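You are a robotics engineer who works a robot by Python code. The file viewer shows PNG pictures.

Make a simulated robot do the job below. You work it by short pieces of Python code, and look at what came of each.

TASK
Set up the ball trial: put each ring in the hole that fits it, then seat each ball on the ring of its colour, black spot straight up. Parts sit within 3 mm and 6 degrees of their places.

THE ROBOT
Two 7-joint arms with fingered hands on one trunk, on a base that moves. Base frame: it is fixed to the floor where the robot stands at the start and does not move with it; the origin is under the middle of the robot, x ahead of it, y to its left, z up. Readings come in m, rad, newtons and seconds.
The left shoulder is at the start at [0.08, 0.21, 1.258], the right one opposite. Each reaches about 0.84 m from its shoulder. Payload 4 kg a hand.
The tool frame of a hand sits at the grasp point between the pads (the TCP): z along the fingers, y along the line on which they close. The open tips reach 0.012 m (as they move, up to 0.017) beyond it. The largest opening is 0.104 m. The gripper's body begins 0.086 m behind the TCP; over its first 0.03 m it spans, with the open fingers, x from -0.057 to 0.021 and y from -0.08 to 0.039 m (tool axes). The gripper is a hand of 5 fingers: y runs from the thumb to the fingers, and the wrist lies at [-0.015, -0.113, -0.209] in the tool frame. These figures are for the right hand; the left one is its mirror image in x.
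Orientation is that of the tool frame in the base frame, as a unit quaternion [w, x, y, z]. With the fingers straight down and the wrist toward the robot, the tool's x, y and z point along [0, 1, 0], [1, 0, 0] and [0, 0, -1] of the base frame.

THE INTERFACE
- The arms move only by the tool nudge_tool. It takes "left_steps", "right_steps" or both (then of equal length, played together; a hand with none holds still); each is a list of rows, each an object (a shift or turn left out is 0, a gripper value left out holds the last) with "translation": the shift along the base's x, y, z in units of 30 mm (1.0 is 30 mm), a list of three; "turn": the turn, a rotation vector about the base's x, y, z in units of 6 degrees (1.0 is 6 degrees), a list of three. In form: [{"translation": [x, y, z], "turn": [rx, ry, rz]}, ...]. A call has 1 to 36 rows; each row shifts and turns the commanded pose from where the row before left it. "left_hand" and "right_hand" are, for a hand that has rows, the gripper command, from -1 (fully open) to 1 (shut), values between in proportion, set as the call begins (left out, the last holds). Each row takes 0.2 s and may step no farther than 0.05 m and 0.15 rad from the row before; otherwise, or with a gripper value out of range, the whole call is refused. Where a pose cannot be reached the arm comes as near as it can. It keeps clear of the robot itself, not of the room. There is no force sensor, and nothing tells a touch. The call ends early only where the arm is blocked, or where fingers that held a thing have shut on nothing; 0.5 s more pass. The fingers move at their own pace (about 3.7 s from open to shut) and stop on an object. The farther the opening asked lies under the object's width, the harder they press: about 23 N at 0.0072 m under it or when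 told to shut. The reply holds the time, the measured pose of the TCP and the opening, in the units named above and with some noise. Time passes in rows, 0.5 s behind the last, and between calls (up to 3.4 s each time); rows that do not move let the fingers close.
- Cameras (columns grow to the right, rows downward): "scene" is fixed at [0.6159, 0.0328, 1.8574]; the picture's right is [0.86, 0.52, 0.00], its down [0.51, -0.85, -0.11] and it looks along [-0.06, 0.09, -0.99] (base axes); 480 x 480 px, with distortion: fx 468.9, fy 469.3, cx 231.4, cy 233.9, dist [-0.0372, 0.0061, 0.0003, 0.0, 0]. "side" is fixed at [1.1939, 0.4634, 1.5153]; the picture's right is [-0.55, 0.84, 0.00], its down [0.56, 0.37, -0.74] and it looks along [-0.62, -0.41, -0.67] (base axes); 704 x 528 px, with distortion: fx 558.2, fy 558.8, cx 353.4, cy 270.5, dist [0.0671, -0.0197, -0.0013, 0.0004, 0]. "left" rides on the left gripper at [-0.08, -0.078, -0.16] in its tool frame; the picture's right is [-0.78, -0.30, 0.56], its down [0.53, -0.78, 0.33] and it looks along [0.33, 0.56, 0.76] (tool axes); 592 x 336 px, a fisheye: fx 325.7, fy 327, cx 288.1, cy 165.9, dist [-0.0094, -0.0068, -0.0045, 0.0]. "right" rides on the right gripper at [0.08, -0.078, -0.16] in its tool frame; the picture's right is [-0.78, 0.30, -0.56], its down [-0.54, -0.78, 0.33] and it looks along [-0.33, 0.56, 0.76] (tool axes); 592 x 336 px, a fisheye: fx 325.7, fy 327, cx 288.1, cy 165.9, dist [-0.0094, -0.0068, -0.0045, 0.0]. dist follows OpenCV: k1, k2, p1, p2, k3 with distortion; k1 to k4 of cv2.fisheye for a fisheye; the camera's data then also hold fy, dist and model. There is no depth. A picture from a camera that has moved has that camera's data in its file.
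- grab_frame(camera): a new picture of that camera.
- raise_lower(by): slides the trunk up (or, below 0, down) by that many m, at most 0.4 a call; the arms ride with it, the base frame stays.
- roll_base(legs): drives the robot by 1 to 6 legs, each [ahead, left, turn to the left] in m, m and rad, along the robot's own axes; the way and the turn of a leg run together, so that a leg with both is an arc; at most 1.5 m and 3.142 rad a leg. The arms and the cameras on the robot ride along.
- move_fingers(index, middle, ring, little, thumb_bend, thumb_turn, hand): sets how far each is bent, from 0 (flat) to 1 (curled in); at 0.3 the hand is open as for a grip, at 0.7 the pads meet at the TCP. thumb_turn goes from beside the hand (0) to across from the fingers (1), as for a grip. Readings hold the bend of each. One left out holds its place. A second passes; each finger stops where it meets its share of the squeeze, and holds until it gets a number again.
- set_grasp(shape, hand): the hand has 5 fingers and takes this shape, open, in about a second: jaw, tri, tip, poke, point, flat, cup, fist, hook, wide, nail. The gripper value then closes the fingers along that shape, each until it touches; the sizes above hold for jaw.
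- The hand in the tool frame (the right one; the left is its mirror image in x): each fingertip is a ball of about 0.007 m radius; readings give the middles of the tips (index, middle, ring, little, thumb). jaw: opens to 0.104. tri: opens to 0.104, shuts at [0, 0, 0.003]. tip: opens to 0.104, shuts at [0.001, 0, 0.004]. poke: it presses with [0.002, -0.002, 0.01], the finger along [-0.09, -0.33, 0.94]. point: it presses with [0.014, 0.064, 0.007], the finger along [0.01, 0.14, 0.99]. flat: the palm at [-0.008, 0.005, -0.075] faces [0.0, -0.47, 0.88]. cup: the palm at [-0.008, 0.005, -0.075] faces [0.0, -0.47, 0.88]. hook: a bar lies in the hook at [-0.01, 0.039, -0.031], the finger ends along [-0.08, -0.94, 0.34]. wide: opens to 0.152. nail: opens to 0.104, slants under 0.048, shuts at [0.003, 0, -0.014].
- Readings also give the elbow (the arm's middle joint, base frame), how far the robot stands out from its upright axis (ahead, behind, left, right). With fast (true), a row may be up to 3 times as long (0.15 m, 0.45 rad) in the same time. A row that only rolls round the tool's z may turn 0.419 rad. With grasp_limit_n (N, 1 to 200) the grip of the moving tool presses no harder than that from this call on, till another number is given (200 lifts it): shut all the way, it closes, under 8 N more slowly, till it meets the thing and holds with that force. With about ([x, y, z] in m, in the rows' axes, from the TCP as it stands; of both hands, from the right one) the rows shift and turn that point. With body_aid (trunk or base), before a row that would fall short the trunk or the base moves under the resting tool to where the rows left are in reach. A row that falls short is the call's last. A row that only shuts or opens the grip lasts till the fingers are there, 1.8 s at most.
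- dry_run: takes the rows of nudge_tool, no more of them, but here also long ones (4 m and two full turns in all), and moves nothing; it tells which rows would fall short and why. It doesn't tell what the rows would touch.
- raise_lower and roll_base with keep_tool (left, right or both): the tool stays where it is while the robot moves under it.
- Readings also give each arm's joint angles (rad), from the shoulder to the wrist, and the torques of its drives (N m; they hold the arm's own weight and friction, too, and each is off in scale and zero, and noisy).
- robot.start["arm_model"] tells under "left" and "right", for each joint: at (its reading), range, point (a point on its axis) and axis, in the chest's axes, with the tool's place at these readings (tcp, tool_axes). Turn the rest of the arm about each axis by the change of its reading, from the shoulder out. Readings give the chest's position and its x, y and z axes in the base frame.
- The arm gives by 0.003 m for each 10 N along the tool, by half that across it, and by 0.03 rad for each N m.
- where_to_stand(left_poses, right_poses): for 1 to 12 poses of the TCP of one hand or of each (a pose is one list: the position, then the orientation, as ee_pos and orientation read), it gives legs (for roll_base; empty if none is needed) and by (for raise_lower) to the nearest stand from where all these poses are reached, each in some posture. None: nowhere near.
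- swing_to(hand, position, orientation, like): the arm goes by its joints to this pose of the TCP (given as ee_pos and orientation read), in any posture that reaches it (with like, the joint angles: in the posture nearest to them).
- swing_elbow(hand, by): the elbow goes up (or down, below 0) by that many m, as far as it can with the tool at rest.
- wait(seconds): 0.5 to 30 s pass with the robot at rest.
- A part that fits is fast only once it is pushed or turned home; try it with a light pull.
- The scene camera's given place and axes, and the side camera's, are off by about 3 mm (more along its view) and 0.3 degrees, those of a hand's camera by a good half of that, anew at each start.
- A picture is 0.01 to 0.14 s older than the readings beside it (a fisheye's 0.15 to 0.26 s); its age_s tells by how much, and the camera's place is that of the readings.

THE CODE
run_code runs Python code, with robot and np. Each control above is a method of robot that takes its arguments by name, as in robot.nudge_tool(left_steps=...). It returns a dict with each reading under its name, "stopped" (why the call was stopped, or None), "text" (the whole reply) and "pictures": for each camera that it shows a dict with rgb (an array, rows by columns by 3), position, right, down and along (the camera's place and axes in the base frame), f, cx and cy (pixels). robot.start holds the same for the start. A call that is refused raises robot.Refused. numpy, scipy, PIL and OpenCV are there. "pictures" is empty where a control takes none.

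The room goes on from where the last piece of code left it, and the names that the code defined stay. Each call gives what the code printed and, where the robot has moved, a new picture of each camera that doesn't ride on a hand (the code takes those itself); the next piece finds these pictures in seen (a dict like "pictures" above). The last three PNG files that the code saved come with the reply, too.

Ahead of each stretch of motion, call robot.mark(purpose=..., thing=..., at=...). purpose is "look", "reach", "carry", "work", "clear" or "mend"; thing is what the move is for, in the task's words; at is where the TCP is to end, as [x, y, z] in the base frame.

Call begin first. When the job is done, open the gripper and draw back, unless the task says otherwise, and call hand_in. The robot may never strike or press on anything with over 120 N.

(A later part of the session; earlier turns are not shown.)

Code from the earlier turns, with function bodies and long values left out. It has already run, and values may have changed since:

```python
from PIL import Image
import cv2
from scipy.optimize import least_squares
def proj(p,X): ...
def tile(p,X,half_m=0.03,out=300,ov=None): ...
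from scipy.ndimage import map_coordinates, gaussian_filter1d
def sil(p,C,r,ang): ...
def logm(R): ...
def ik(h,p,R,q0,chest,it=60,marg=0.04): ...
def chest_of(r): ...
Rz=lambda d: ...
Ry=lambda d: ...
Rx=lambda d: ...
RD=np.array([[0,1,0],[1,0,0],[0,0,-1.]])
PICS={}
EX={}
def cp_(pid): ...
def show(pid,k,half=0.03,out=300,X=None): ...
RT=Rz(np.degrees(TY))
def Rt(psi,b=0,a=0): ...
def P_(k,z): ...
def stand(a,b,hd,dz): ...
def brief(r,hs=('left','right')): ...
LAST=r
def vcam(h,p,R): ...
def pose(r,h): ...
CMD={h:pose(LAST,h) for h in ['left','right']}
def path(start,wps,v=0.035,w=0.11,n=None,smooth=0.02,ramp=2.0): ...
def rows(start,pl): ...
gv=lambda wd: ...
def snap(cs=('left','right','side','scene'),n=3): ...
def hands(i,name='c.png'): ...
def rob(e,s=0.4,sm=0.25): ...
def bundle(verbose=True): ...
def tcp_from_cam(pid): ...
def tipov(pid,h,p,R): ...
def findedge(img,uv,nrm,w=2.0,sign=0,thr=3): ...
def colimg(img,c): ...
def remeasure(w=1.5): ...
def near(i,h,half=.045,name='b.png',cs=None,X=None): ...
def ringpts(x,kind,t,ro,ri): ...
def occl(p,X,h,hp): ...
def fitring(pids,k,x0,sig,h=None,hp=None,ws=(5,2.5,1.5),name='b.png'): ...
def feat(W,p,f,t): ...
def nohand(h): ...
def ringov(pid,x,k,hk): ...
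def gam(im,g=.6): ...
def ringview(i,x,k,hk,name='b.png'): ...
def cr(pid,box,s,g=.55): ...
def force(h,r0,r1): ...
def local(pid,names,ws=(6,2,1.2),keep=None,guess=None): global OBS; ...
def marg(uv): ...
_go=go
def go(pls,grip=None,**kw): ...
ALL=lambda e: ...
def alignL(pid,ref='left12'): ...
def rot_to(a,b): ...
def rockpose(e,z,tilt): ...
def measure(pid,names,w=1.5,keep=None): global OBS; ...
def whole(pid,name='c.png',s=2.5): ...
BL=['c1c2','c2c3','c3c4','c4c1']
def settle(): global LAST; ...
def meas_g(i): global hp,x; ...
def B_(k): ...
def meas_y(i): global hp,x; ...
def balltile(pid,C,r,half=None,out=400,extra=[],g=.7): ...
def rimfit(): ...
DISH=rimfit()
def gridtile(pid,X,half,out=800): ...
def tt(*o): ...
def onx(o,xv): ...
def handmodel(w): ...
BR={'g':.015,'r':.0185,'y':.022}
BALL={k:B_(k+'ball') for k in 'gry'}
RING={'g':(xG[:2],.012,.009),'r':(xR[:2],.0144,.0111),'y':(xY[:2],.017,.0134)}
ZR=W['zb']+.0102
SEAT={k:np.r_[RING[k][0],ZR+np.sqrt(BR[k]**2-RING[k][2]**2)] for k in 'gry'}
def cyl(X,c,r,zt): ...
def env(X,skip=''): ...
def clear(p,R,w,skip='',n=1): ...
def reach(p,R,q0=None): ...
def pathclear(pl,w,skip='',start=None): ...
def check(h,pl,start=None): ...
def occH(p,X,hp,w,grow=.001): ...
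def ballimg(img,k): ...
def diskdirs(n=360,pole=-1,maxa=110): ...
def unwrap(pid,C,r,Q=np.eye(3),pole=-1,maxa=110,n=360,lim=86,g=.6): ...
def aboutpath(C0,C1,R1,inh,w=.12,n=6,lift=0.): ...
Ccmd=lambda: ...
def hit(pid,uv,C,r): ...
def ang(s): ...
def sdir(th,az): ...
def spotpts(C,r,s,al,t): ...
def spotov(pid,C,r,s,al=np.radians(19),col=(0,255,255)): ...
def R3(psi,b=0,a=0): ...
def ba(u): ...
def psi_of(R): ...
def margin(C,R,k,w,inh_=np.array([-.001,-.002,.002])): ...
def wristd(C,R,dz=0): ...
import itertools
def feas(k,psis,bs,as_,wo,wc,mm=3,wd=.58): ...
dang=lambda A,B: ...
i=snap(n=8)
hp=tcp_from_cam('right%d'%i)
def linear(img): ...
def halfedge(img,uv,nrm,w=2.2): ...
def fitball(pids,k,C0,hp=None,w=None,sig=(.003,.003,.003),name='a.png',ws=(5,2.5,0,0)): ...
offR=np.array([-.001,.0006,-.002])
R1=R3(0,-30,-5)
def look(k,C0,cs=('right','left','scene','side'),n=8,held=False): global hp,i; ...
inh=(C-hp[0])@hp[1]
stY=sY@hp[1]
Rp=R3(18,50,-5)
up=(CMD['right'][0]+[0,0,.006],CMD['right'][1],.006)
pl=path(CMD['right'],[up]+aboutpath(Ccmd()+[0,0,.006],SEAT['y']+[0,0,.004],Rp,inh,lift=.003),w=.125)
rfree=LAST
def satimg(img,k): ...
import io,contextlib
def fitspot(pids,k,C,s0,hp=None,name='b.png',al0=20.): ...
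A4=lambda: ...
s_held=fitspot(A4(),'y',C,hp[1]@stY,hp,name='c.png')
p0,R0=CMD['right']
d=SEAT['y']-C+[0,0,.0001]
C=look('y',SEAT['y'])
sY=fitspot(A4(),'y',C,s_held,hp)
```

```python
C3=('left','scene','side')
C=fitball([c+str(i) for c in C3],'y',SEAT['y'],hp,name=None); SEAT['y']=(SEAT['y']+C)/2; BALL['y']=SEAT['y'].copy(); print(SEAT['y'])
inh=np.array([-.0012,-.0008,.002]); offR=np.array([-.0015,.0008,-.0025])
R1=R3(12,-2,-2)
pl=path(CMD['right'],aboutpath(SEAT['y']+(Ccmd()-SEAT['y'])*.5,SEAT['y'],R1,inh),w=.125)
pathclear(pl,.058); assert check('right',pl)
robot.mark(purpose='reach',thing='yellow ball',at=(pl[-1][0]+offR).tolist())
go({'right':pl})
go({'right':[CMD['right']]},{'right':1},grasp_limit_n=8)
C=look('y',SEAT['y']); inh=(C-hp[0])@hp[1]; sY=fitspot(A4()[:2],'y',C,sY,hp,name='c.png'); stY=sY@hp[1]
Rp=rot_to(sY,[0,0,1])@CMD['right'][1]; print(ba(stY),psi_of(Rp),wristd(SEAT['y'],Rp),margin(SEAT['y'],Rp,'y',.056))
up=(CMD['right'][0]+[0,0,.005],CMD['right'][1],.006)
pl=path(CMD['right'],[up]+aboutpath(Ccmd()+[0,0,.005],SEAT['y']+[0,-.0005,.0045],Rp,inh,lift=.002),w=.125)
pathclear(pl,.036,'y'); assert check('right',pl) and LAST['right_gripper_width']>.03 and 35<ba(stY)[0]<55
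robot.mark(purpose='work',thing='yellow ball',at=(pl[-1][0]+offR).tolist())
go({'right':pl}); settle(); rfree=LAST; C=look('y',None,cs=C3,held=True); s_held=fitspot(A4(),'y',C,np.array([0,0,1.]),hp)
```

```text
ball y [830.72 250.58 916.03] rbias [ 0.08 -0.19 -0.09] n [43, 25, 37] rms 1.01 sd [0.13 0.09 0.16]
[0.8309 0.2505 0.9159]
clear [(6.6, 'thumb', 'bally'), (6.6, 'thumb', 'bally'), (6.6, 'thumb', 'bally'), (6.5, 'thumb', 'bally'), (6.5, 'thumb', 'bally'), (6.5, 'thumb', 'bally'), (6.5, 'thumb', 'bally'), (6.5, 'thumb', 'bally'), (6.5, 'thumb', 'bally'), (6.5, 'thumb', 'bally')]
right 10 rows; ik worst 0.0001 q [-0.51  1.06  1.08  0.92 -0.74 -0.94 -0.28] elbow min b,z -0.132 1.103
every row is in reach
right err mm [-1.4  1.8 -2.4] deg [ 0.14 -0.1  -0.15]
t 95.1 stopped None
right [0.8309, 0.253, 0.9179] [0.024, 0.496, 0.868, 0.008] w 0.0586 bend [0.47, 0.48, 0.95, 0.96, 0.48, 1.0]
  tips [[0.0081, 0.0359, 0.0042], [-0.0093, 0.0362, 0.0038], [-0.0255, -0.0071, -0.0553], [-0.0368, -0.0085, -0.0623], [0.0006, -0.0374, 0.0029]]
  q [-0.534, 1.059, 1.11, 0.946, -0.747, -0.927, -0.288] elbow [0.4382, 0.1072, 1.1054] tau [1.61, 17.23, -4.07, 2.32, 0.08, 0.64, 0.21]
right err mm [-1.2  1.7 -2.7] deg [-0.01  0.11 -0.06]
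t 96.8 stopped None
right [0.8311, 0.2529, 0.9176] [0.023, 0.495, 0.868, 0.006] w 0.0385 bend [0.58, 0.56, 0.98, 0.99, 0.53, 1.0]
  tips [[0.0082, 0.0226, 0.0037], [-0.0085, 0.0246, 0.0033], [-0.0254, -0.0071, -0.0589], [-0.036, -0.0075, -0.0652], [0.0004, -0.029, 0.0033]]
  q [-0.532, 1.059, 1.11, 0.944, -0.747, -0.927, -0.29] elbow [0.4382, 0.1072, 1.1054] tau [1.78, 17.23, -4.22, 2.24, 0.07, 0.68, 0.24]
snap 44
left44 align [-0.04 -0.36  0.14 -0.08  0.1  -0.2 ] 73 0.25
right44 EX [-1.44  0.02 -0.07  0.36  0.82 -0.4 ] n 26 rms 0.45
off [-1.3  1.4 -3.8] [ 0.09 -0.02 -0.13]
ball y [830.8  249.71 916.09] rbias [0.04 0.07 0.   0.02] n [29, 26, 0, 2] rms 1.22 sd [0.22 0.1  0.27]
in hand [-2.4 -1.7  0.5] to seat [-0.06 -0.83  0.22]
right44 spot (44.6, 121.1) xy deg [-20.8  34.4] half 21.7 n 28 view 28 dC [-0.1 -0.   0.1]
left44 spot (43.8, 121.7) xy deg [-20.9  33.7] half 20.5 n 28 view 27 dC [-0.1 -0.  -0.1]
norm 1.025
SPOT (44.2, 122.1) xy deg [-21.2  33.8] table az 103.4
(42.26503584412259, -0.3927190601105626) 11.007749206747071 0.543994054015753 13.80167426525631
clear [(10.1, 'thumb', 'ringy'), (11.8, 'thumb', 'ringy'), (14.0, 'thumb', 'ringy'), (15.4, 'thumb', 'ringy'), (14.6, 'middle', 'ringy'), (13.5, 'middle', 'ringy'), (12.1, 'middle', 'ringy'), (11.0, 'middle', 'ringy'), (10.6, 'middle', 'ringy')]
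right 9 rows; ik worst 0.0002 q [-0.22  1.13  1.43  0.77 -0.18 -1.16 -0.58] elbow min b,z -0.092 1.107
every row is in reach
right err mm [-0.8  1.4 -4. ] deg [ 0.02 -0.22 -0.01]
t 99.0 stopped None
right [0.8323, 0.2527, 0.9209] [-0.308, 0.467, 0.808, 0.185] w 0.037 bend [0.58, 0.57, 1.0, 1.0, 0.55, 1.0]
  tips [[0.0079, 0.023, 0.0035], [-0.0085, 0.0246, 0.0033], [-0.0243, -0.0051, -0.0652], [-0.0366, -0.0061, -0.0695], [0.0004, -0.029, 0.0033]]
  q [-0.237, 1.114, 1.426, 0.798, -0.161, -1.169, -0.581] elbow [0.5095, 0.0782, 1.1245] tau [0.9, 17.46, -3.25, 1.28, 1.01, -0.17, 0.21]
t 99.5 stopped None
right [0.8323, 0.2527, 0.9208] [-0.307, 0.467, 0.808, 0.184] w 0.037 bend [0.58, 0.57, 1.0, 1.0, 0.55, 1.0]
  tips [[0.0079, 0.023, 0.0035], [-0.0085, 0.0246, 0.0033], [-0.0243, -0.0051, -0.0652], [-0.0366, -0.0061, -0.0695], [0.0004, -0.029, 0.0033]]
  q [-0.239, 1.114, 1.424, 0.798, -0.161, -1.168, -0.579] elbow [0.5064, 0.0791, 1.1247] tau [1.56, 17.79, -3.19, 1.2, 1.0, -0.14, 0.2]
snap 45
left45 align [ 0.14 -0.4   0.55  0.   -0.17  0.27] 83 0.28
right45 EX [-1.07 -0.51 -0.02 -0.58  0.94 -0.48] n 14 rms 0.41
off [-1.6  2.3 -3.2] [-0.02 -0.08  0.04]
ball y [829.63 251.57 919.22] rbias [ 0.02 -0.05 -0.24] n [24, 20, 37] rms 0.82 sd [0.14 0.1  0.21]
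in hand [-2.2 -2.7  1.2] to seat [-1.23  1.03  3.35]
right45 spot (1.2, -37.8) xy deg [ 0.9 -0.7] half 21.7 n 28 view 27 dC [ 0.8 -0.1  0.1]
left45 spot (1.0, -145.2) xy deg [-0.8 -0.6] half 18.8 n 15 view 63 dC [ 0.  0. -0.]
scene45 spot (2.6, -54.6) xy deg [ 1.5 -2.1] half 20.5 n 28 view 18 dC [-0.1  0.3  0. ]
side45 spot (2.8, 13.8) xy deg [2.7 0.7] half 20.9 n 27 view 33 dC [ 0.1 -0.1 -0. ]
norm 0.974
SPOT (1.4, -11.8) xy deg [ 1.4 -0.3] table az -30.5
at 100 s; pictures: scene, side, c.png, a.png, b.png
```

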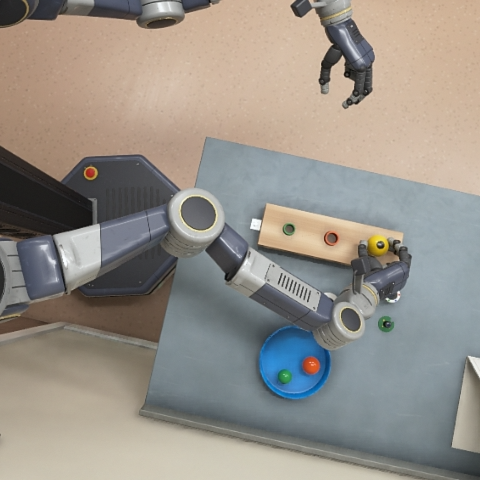

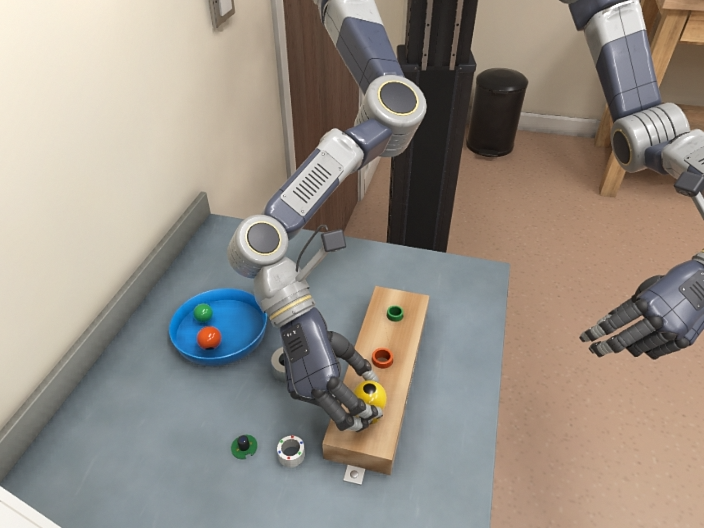

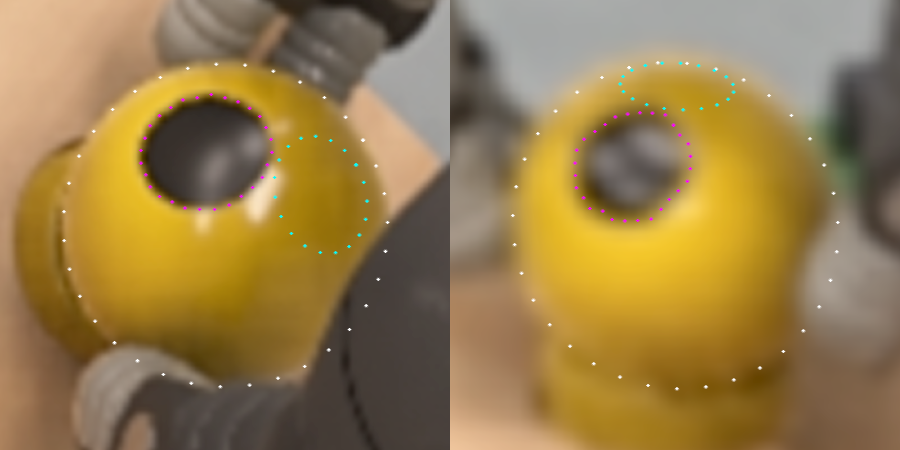

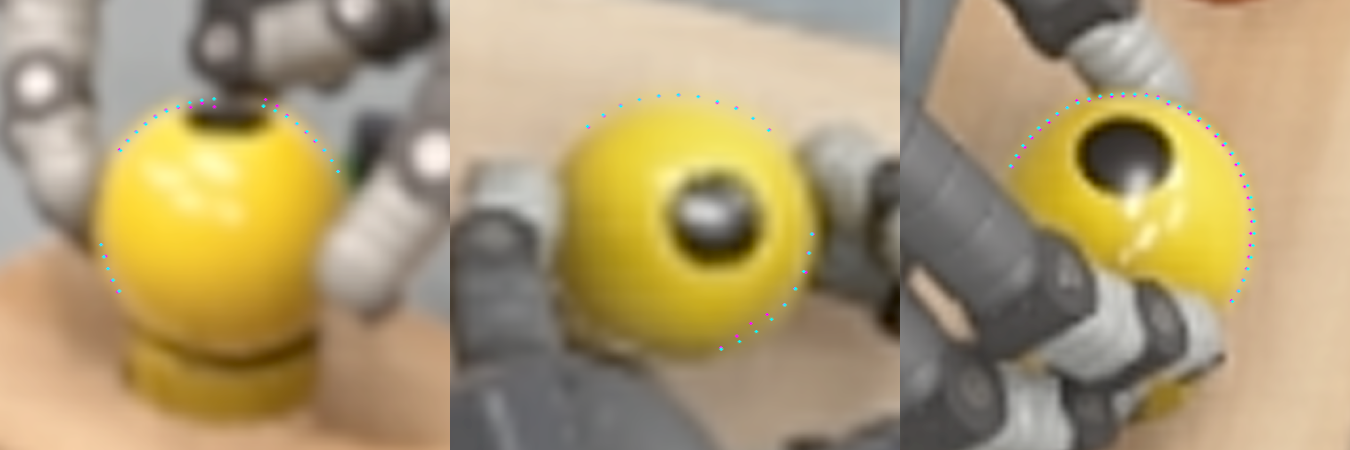

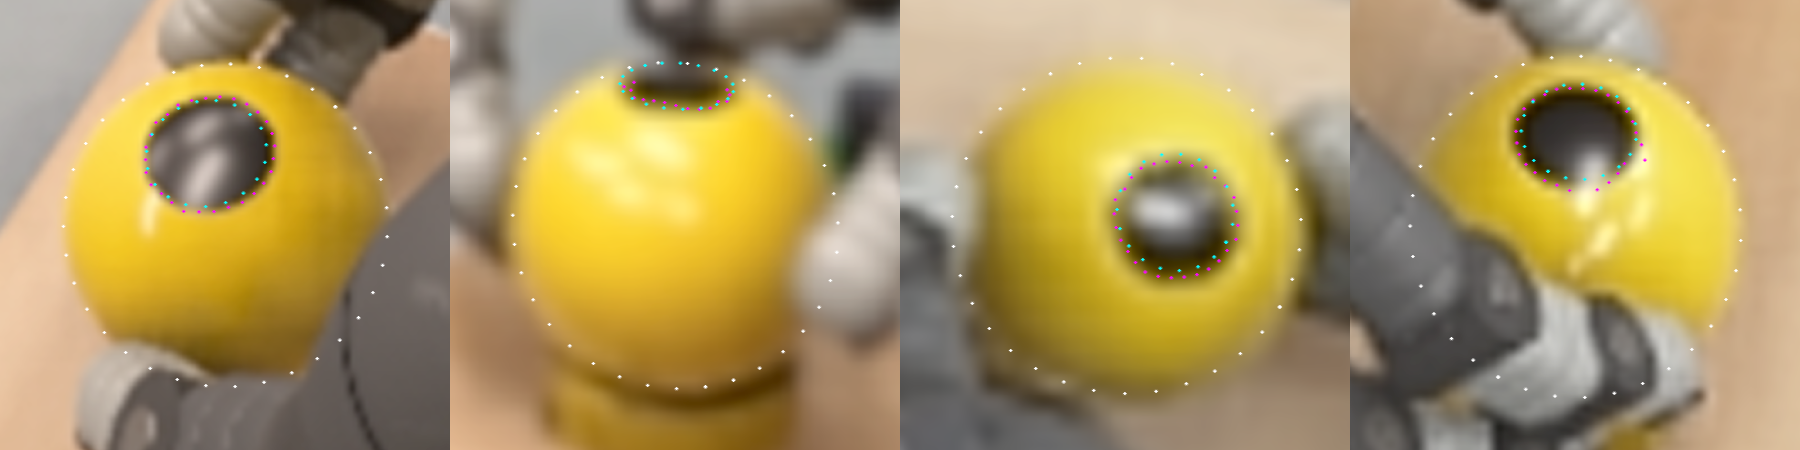

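```python
p0,R0=CMD['right']; d=SEAT['y']-C+[.0003,0,.0002]; R1=rot_to([np.radians(1.0),np.radians(-.6),1],[0,0,1])@R0
robot.mark(purpose='carry',thing='yellow ball',at=(p0+d+offR).tolist())
go({'right':[(p0+d*[1,1,.45],R1),(p0+d,R1)]}); print(force('right',rfree,LAST))
robot.mark(purpose='clear',thing='yellow ball',at=(p0+d+offR).tolist())
go({'right':[CMD['right']]},{'right':gv(.058)})
C=look('y',SEAT['y'],cs=C3); sY=fitspot(A4(),'y',C,np.array([0,0,1.]),hp)
```

```text
right err mm [-0.6  2.7 -3.1] deg [-0.15 -0.04 -0.06]
t 100.2 stopped None
right [0.8341, 0.253, 0.9186] [-0.299, 0.468, 0.811, 0.183] w 0.037 bend [0.58, 0.57, 1.0, 1.0, 0.55, 1.0]
  tips [[0.0079, 0.023, 0.0035], [-0.0096, 0.0242, 0.0031], [-0.0243, -0.0051, -0.0652], [-0.0366, -0.0061, -0.0695], [0.0004, -0.029, 0.0033]]
  q [-0.237, 1.108, 1.419, 0.796, -0.161, -1.154, -0.592] elbow [0.5078, 0.0763, 1.1265] tau [1.78, 17.22, -3.22, 1.22, 0.92, -0.09, 0.2]
[-0.147   0.2648  0.494 ]
right err mm [-0.5  2.5 -3. ] deg [-0.15 -0.04 -0.06]
t 101.7 stopped None
right [0.8342, 0.2528, 0.9187] [-0.299, 0.468, 0.811, 0.183] w 0.0574 bend [0.48, 0.48, 0.95, 0.97, 0.48, 1.0]
  tips [[0.0085, 0.0358, 0.004], [-0.0091, 0.0365, 0.0046], [-0.0254, -0.0072, -0.0557], [-0.0361, -0.0081, -0.0635], [0.0004, -0.0371, 0.003]]
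  q [-0.237, 1.108, 1.419, 0.796, -0.161, -1.155, -0.592] elbow [0.5078, 0.0763, 1.1265] tau [1.5, 17.15, -3.31, 1.21, 0.79, -0.11, 0.22]
snap 46
left46 align [ 0.21 -0.4   0.38 -0.15  0.1   0.09] 81 0.32
right46 EX [-1.02 -0.52 -0.03 -0.77  1.23  0.  ] n 18 rms 0.46
off [ 0.1  2.4 -3.4] [-0.12 -0.04 -0.01]
ball y [831.73 250.14 916.15] rbias [-0.02  0.07 -0.1 ] n [36, 21, 36] rms 0.77 sd [0.14 0.1  0.21]
in hand [-1.9 -4.   1.1] to seat [ 0.87 -0.4   0.29]
right46 spot (0.7, 167.4) xy deg [-0.7  0.2] half 21.6 n 28 view 27 dC [1.8 0.2 0.3]
left46 spot (0.5, 159.8) xy deg [-0.5  0.2] half 18.6 n 16 view 63 dC [ 0.  0. -0.]
scene46 spot (0.2, -126.8) xy deg [-0.1 -0.2] half 20.7 n 28 view 18 dC [-0.  0. -0.]
side46 spot (1.1, 92.1) xy deg [-0.   1.1] half 20.9 n 27 view 35 dC [ 0. -0. -0.]
norm 0.988
SPOT (0.7, 135.2) xy deg [-0.5  0.5] table az 116.5
at 102 s; pictures: scene, side, a.png, b.png
```

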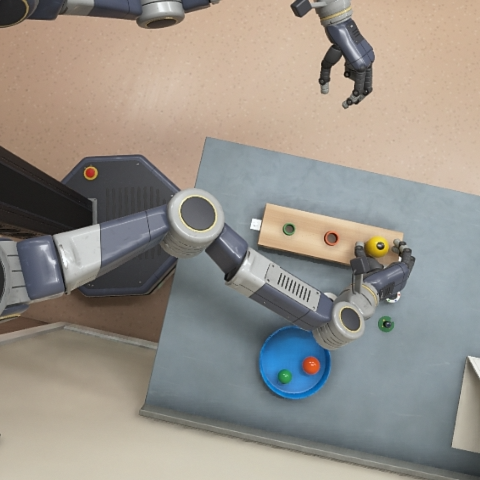

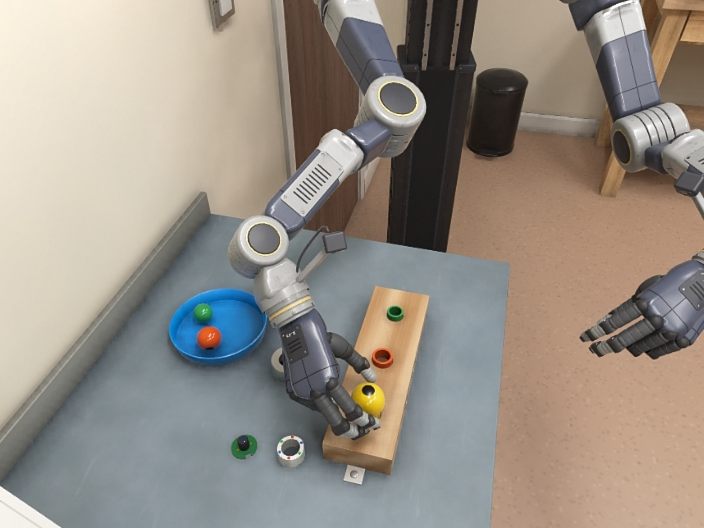

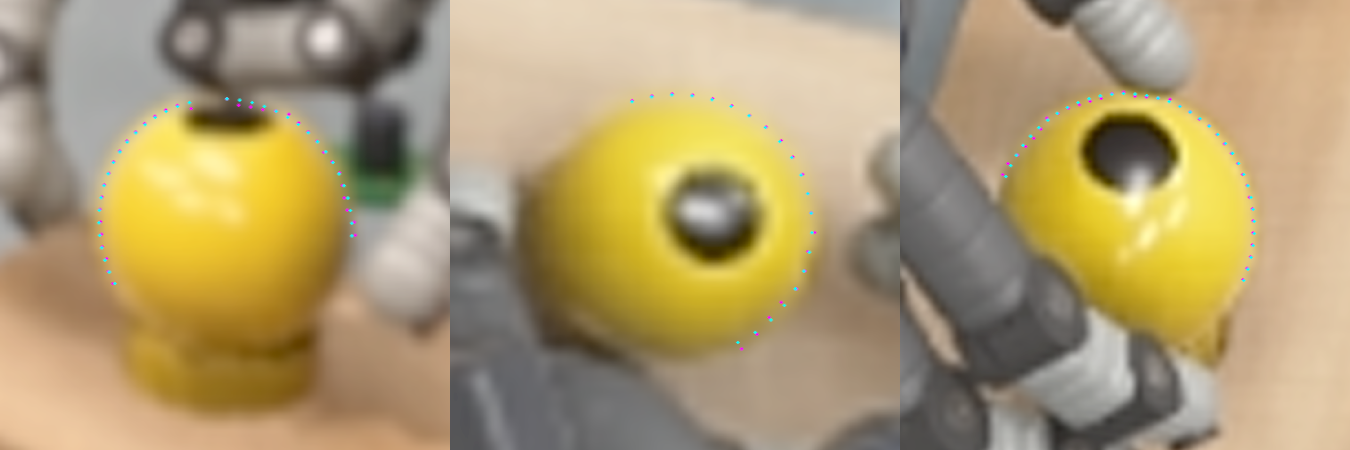

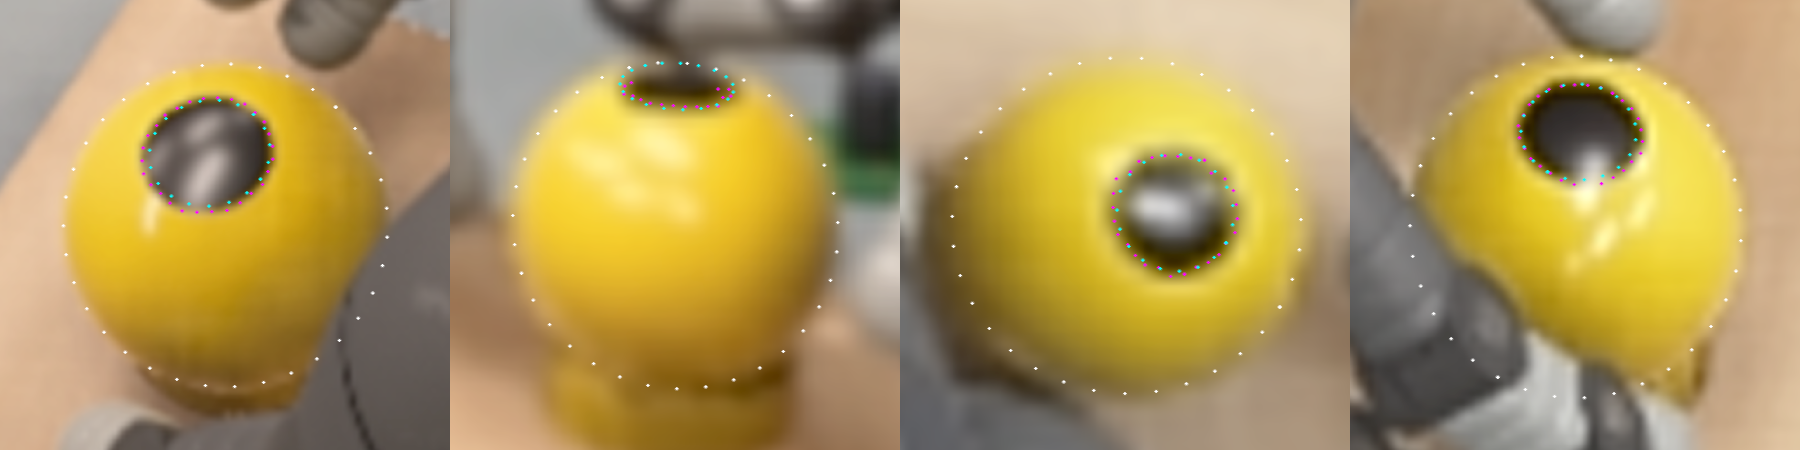

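```python
import inspect
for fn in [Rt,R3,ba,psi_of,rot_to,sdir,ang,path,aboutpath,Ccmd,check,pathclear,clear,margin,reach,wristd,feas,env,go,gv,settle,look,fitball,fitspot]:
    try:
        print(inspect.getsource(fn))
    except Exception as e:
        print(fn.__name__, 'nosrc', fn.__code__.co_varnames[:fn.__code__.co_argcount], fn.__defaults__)
print(CMD['right'], inh, offR, BALL, BR, SEAT, RING)
```

```text
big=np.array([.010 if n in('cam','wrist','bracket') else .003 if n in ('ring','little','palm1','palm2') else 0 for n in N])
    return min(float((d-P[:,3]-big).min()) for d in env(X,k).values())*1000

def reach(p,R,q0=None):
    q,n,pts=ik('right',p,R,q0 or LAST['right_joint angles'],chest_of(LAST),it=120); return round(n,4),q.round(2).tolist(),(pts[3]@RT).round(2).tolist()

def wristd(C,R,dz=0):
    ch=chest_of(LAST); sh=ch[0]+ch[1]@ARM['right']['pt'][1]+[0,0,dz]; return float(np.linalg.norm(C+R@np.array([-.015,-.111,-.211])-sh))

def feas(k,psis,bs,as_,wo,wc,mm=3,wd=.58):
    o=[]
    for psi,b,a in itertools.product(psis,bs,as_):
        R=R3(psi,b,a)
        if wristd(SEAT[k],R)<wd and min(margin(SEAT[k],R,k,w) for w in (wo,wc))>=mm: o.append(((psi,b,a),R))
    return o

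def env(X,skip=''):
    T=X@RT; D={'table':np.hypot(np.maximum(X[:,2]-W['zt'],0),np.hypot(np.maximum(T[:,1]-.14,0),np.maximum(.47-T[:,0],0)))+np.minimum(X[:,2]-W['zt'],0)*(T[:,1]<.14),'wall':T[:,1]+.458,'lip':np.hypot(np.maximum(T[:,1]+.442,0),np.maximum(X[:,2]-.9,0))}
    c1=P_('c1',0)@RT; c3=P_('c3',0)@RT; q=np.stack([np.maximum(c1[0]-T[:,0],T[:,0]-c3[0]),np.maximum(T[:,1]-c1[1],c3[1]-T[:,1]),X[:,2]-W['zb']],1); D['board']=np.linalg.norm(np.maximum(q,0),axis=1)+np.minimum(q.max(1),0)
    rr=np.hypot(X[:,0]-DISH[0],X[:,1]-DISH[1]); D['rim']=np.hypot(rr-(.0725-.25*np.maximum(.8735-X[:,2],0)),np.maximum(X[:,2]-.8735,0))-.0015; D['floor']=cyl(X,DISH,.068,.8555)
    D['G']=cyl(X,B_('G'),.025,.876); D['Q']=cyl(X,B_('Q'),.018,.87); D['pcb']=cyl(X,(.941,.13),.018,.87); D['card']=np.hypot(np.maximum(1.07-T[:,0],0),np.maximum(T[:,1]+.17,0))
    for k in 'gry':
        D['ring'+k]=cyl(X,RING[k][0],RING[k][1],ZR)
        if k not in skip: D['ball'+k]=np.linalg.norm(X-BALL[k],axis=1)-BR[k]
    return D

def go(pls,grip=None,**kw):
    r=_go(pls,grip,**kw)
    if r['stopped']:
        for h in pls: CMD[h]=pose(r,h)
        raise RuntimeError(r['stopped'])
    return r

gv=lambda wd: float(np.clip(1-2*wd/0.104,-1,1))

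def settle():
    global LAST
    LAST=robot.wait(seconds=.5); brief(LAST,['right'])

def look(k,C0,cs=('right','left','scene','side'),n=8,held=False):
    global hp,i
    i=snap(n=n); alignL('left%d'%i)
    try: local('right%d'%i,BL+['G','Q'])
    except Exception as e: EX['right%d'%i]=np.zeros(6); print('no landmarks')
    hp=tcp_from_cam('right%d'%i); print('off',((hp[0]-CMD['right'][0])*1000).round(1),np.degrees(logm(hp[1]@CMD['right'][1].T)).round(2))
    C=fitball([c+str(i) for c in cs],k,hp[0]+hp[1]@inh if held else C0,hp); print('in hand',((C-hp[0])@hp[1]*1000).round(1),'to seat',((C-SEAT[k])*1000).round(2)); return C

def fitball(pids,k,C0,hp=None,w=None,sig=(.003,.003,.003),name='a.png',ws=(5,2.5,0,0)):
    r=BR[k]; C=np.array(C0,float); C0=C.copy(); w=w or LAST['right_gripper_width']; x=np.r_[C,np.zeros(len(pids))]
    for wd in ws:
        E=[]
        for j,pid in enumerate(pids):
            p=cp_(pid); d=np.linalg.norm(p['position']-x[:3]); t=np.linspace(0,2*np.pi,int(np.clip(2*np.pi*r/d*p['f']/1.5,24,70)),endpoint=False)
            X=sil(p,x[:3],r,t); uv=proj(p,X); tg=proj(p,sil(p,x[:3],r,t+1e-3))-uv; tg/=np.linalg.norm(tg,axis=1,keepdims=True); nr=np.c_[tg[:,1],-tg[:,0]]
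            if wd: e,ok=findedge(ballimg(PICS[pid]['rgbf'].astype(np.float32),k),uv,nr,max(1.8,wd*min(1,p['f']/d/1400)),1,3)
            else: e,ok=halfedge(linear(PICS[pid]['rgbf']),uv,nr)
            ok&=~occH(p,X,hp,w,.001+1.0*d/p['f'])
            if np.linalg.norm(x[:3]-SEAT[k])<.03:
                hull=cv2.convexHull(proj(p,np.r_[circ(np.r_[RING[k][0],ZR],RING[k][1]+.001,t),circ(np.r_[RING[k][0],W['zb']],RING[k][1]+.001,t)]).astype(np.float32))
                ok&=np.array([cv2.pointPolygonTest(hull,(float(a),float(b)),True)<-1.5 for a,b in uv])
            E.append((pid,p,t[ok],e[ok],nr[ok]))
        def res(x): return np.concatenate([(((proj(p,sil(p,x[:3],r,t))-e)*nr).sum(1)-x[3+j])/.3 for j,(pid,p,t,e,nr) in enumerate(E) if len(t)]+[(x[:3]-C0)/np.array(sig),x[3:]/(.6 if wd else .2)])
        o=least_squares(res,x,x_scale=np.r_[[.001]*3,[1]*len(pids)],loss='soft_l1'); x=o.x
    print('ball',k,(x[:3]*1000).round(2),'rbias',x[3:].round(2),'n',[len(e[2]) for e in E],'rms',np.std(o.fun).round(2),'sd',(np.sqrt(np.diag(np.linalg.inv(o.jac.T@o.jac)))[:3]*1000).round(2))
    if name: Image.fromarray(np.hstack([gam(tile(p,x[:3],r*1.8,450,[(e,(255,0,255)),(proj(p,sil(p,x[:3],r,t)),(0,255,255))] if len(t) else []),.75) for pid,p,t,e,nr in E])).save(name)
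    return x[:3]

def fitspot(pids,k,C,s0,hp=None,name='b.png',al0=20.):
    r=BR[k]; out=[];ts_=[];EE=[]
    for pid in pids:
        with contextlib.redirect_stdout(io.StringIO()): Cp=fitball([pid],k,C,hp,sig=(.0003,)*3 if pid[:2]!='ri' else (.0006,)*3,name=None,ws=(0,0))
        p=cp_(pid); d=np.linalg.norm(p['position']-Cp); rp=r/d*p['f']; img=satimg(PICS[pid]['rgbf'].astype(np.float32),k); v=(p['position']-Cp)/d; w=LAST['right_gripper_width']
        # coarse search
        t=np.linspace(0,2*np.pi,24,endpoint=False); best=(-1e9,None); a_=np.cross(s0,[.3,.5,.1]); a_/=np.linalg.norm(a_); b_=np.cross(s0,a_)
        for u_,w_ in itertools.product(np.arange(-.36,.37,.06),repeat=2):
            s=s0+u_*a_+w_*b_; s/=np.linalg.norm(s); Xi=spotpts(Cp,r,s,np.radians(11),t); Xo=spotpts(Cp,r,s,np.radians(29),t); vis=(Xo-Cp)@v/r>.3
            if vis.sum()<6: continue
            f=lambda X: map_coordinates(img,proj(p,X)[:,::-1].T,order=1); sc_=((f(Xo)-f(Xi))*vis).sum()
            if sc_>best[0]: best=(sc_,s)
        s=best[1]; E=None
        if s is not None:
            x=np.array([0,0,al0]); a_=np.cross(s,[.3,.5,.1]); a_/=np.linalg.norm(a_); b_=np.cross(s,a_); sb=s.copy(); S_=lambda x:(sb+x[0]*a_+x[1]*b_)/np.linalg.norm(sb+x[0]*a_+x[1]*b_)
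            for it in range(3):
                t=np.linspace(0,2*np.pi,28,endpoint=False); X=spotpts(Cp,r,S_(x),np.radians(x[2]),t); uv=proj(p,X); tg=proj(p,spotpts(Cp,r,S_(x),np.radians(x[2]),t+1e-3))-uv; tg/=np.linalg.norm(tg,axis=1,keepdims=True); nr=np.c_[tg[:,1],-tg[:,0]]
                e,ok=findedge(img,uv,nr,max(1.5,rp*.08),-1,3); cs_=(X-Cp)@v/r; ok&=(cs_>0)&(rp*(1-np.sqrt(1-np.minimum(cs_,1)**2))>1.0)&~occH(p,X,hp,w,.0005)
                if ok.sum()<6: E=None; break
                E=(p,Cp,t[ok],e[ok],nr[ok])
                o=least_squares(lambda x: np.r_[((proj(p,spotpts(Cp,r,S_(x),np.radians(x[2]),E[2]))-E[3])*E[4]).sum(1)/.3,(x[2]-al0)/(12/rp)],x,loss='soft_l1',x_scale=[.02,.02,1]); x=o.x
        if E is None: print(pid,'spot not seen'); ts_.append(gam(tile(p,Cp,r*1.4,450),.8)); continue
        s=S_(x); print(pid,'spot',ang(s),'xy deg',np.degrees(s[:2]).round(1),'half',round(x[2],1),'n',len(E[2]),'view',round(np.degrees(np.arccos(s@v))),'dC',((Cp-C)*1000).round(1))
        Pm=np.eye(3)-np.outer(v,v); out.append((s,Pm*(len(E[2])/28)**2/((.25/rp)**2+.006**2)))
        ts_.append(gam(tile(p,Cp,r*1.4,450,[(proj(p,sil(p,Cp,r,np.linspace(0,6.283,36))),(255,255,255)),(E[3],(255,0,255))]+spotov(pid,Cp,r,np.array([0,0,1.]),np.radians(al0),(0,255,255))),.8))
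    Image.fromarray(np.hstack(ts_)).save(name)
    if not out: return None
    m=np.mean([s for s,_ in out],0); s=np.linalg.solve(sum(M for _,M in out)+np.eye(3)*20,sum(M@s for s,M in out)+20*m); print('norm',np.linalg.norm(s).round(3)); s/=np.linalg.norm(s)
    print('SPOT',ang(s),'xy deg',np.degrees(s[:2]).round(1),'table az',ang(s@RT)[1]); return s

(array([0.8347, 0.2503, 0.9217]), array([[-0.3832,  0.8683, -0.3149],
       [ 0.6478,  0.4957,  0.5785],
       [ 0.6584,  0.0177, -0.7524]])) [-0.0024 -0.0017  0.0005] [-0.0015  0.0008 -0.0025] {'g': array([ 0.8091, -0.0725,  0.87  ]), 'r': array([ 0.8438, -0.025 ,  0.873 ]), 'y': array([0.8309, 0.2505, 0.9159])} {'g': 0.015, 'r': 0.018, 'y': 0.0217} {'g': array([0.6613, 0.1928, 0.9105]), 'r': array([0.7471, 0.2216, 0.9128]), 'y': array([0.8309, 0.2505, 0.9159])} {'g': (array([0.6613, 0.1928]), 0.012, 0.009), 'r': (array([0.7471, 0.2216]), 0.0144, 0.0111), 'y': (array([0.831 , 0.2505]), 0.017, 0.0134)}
at 102 s; pictures: none, as the robot has not moved
```

```python
i=snap(n=12)
Image.fromarray(cv2.resize(PICS['scene%d'%i]['rgb'],None,fx=2.2,fy=2.2,interpolation=cv2.INTER_CUBIC)).save('a.png')
Image.fromarray(cv2.resize(PICS['side%d'%i]['rgb'],None,fx=2,fy=2,interpolation=cv2.INTER_CUBIC)).save('b.png')
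X=np.r_[DISH,.868]
Image.fromarray(np.hstack([gam(tile(cp_(c+str(i)),X,.1,600),.8) for c in ('scene','side','left')])).save('c.png')
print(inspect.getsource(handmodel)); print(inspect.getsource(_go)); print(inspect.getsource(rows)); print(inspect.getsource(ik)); print(RD)
```

```text
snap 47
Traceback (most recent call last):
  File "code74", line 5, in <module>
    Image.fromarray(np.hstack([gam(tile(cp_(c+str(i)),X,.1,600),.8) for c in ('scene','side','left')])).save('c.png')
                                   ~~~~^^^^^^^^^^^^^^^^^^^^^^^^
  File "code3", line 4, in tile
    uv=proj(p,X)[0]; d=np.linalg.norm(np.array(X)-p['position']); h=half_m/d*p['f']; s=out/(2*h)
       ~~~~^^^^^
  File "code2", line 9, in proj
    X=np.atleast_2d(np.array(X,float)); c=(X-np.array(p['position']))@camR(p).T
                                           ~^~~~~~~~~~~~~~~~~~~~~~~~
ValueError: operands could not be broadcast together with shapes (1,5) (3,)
at 102 s; pictures: a.png, b.png
```

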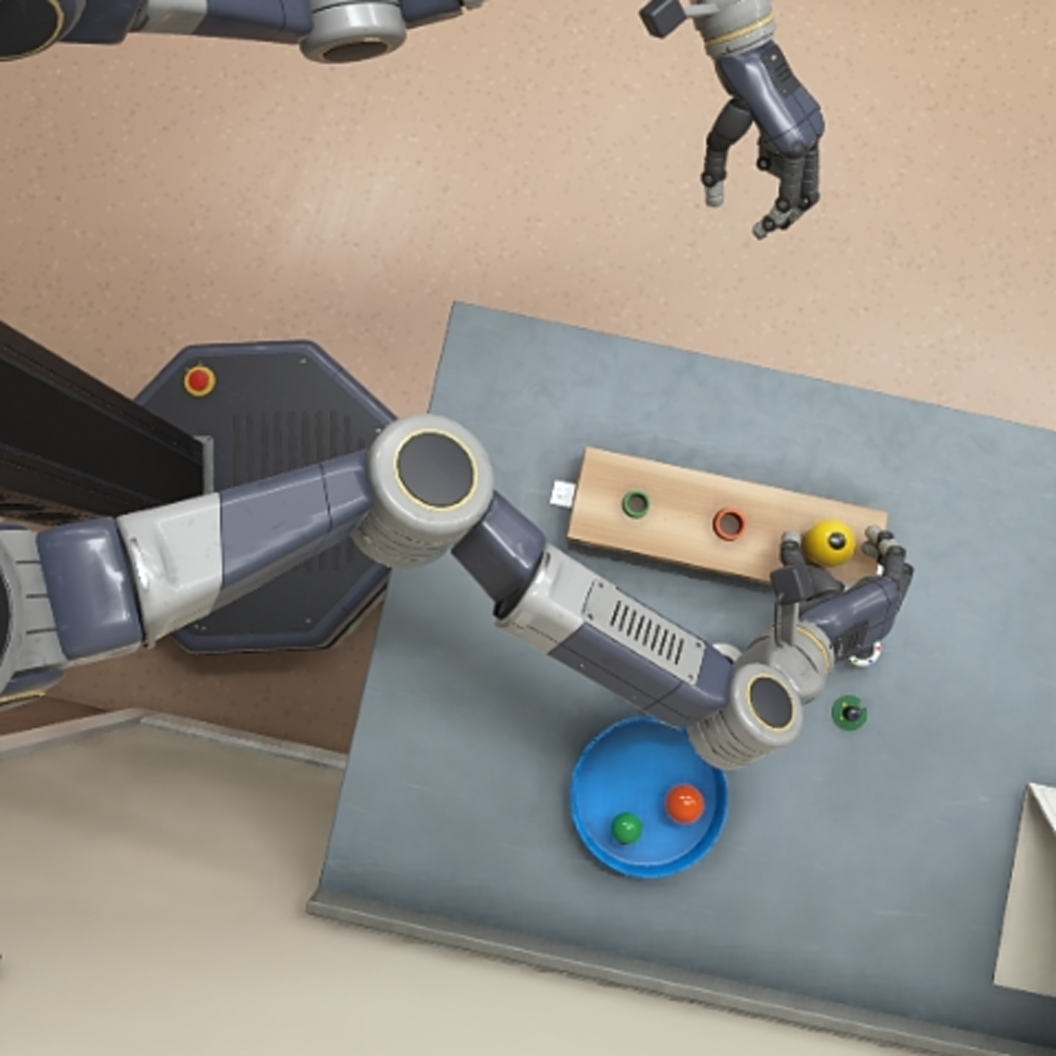

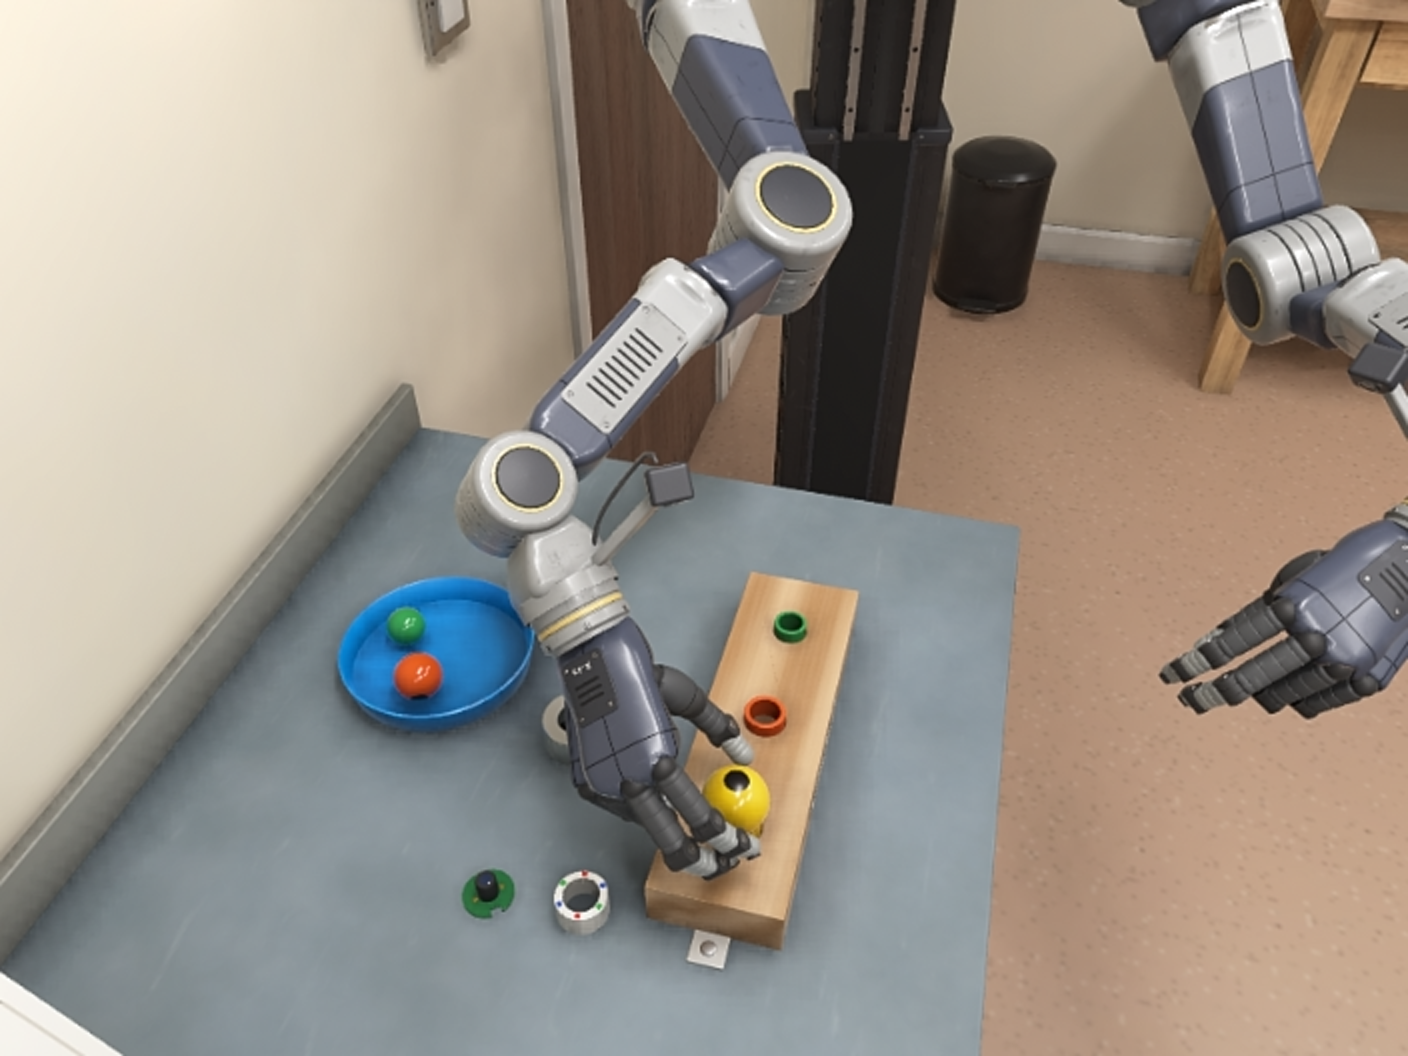

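```python
X=np.r_[DISH[:2],.868]
Image.fromarray(np.hstack([gam(tile(cp_(c+str(i)),X,.1,700),.8) for c in ('scene','side')])).save('c.png')
print(RD, DISH)
print(C3)
Cr=fitball(['scene47','side47'],'r',BALL['r'],hp,sig=(.003,.003,.0005))
s=fitspot(['side47'],'r',Cr,sdir(117,58),hp)
Cg=fitball(['scene47','side47'],'g',BALL['g'],hp,sig=(.003,.003,.0005))
```

```text
[[ 0.  1.  0.]
 [ 1.  0.  0.]
 [ 0.  0. -1.]] [ 0.8115 -0.0354  0.8746  0.0741]
('left', 'scene', 'side')
ball r [843.69 -25.   873.32] rbias [-0.46 -0.52] n [34, 47] rms 0.73 sd [0.1  0.13 0.2 ]
side47 spot (113.6, 44.5) xy deg [37.5 36.8] half 20.3 n 11 view 71 dC [-0.  0. -0.]
norm 1.0
SPOT (113.6, 44.5) xy deg [37.5 36.8] table az 25.8
ball g [809.07 -72.49 870.01] rbias [ 0.01 -0.08] n [29, 37] rms 0.75 sd [0.12 0.16 0.23]
at 102 s; pictures: c.png, b.png, a.png
```

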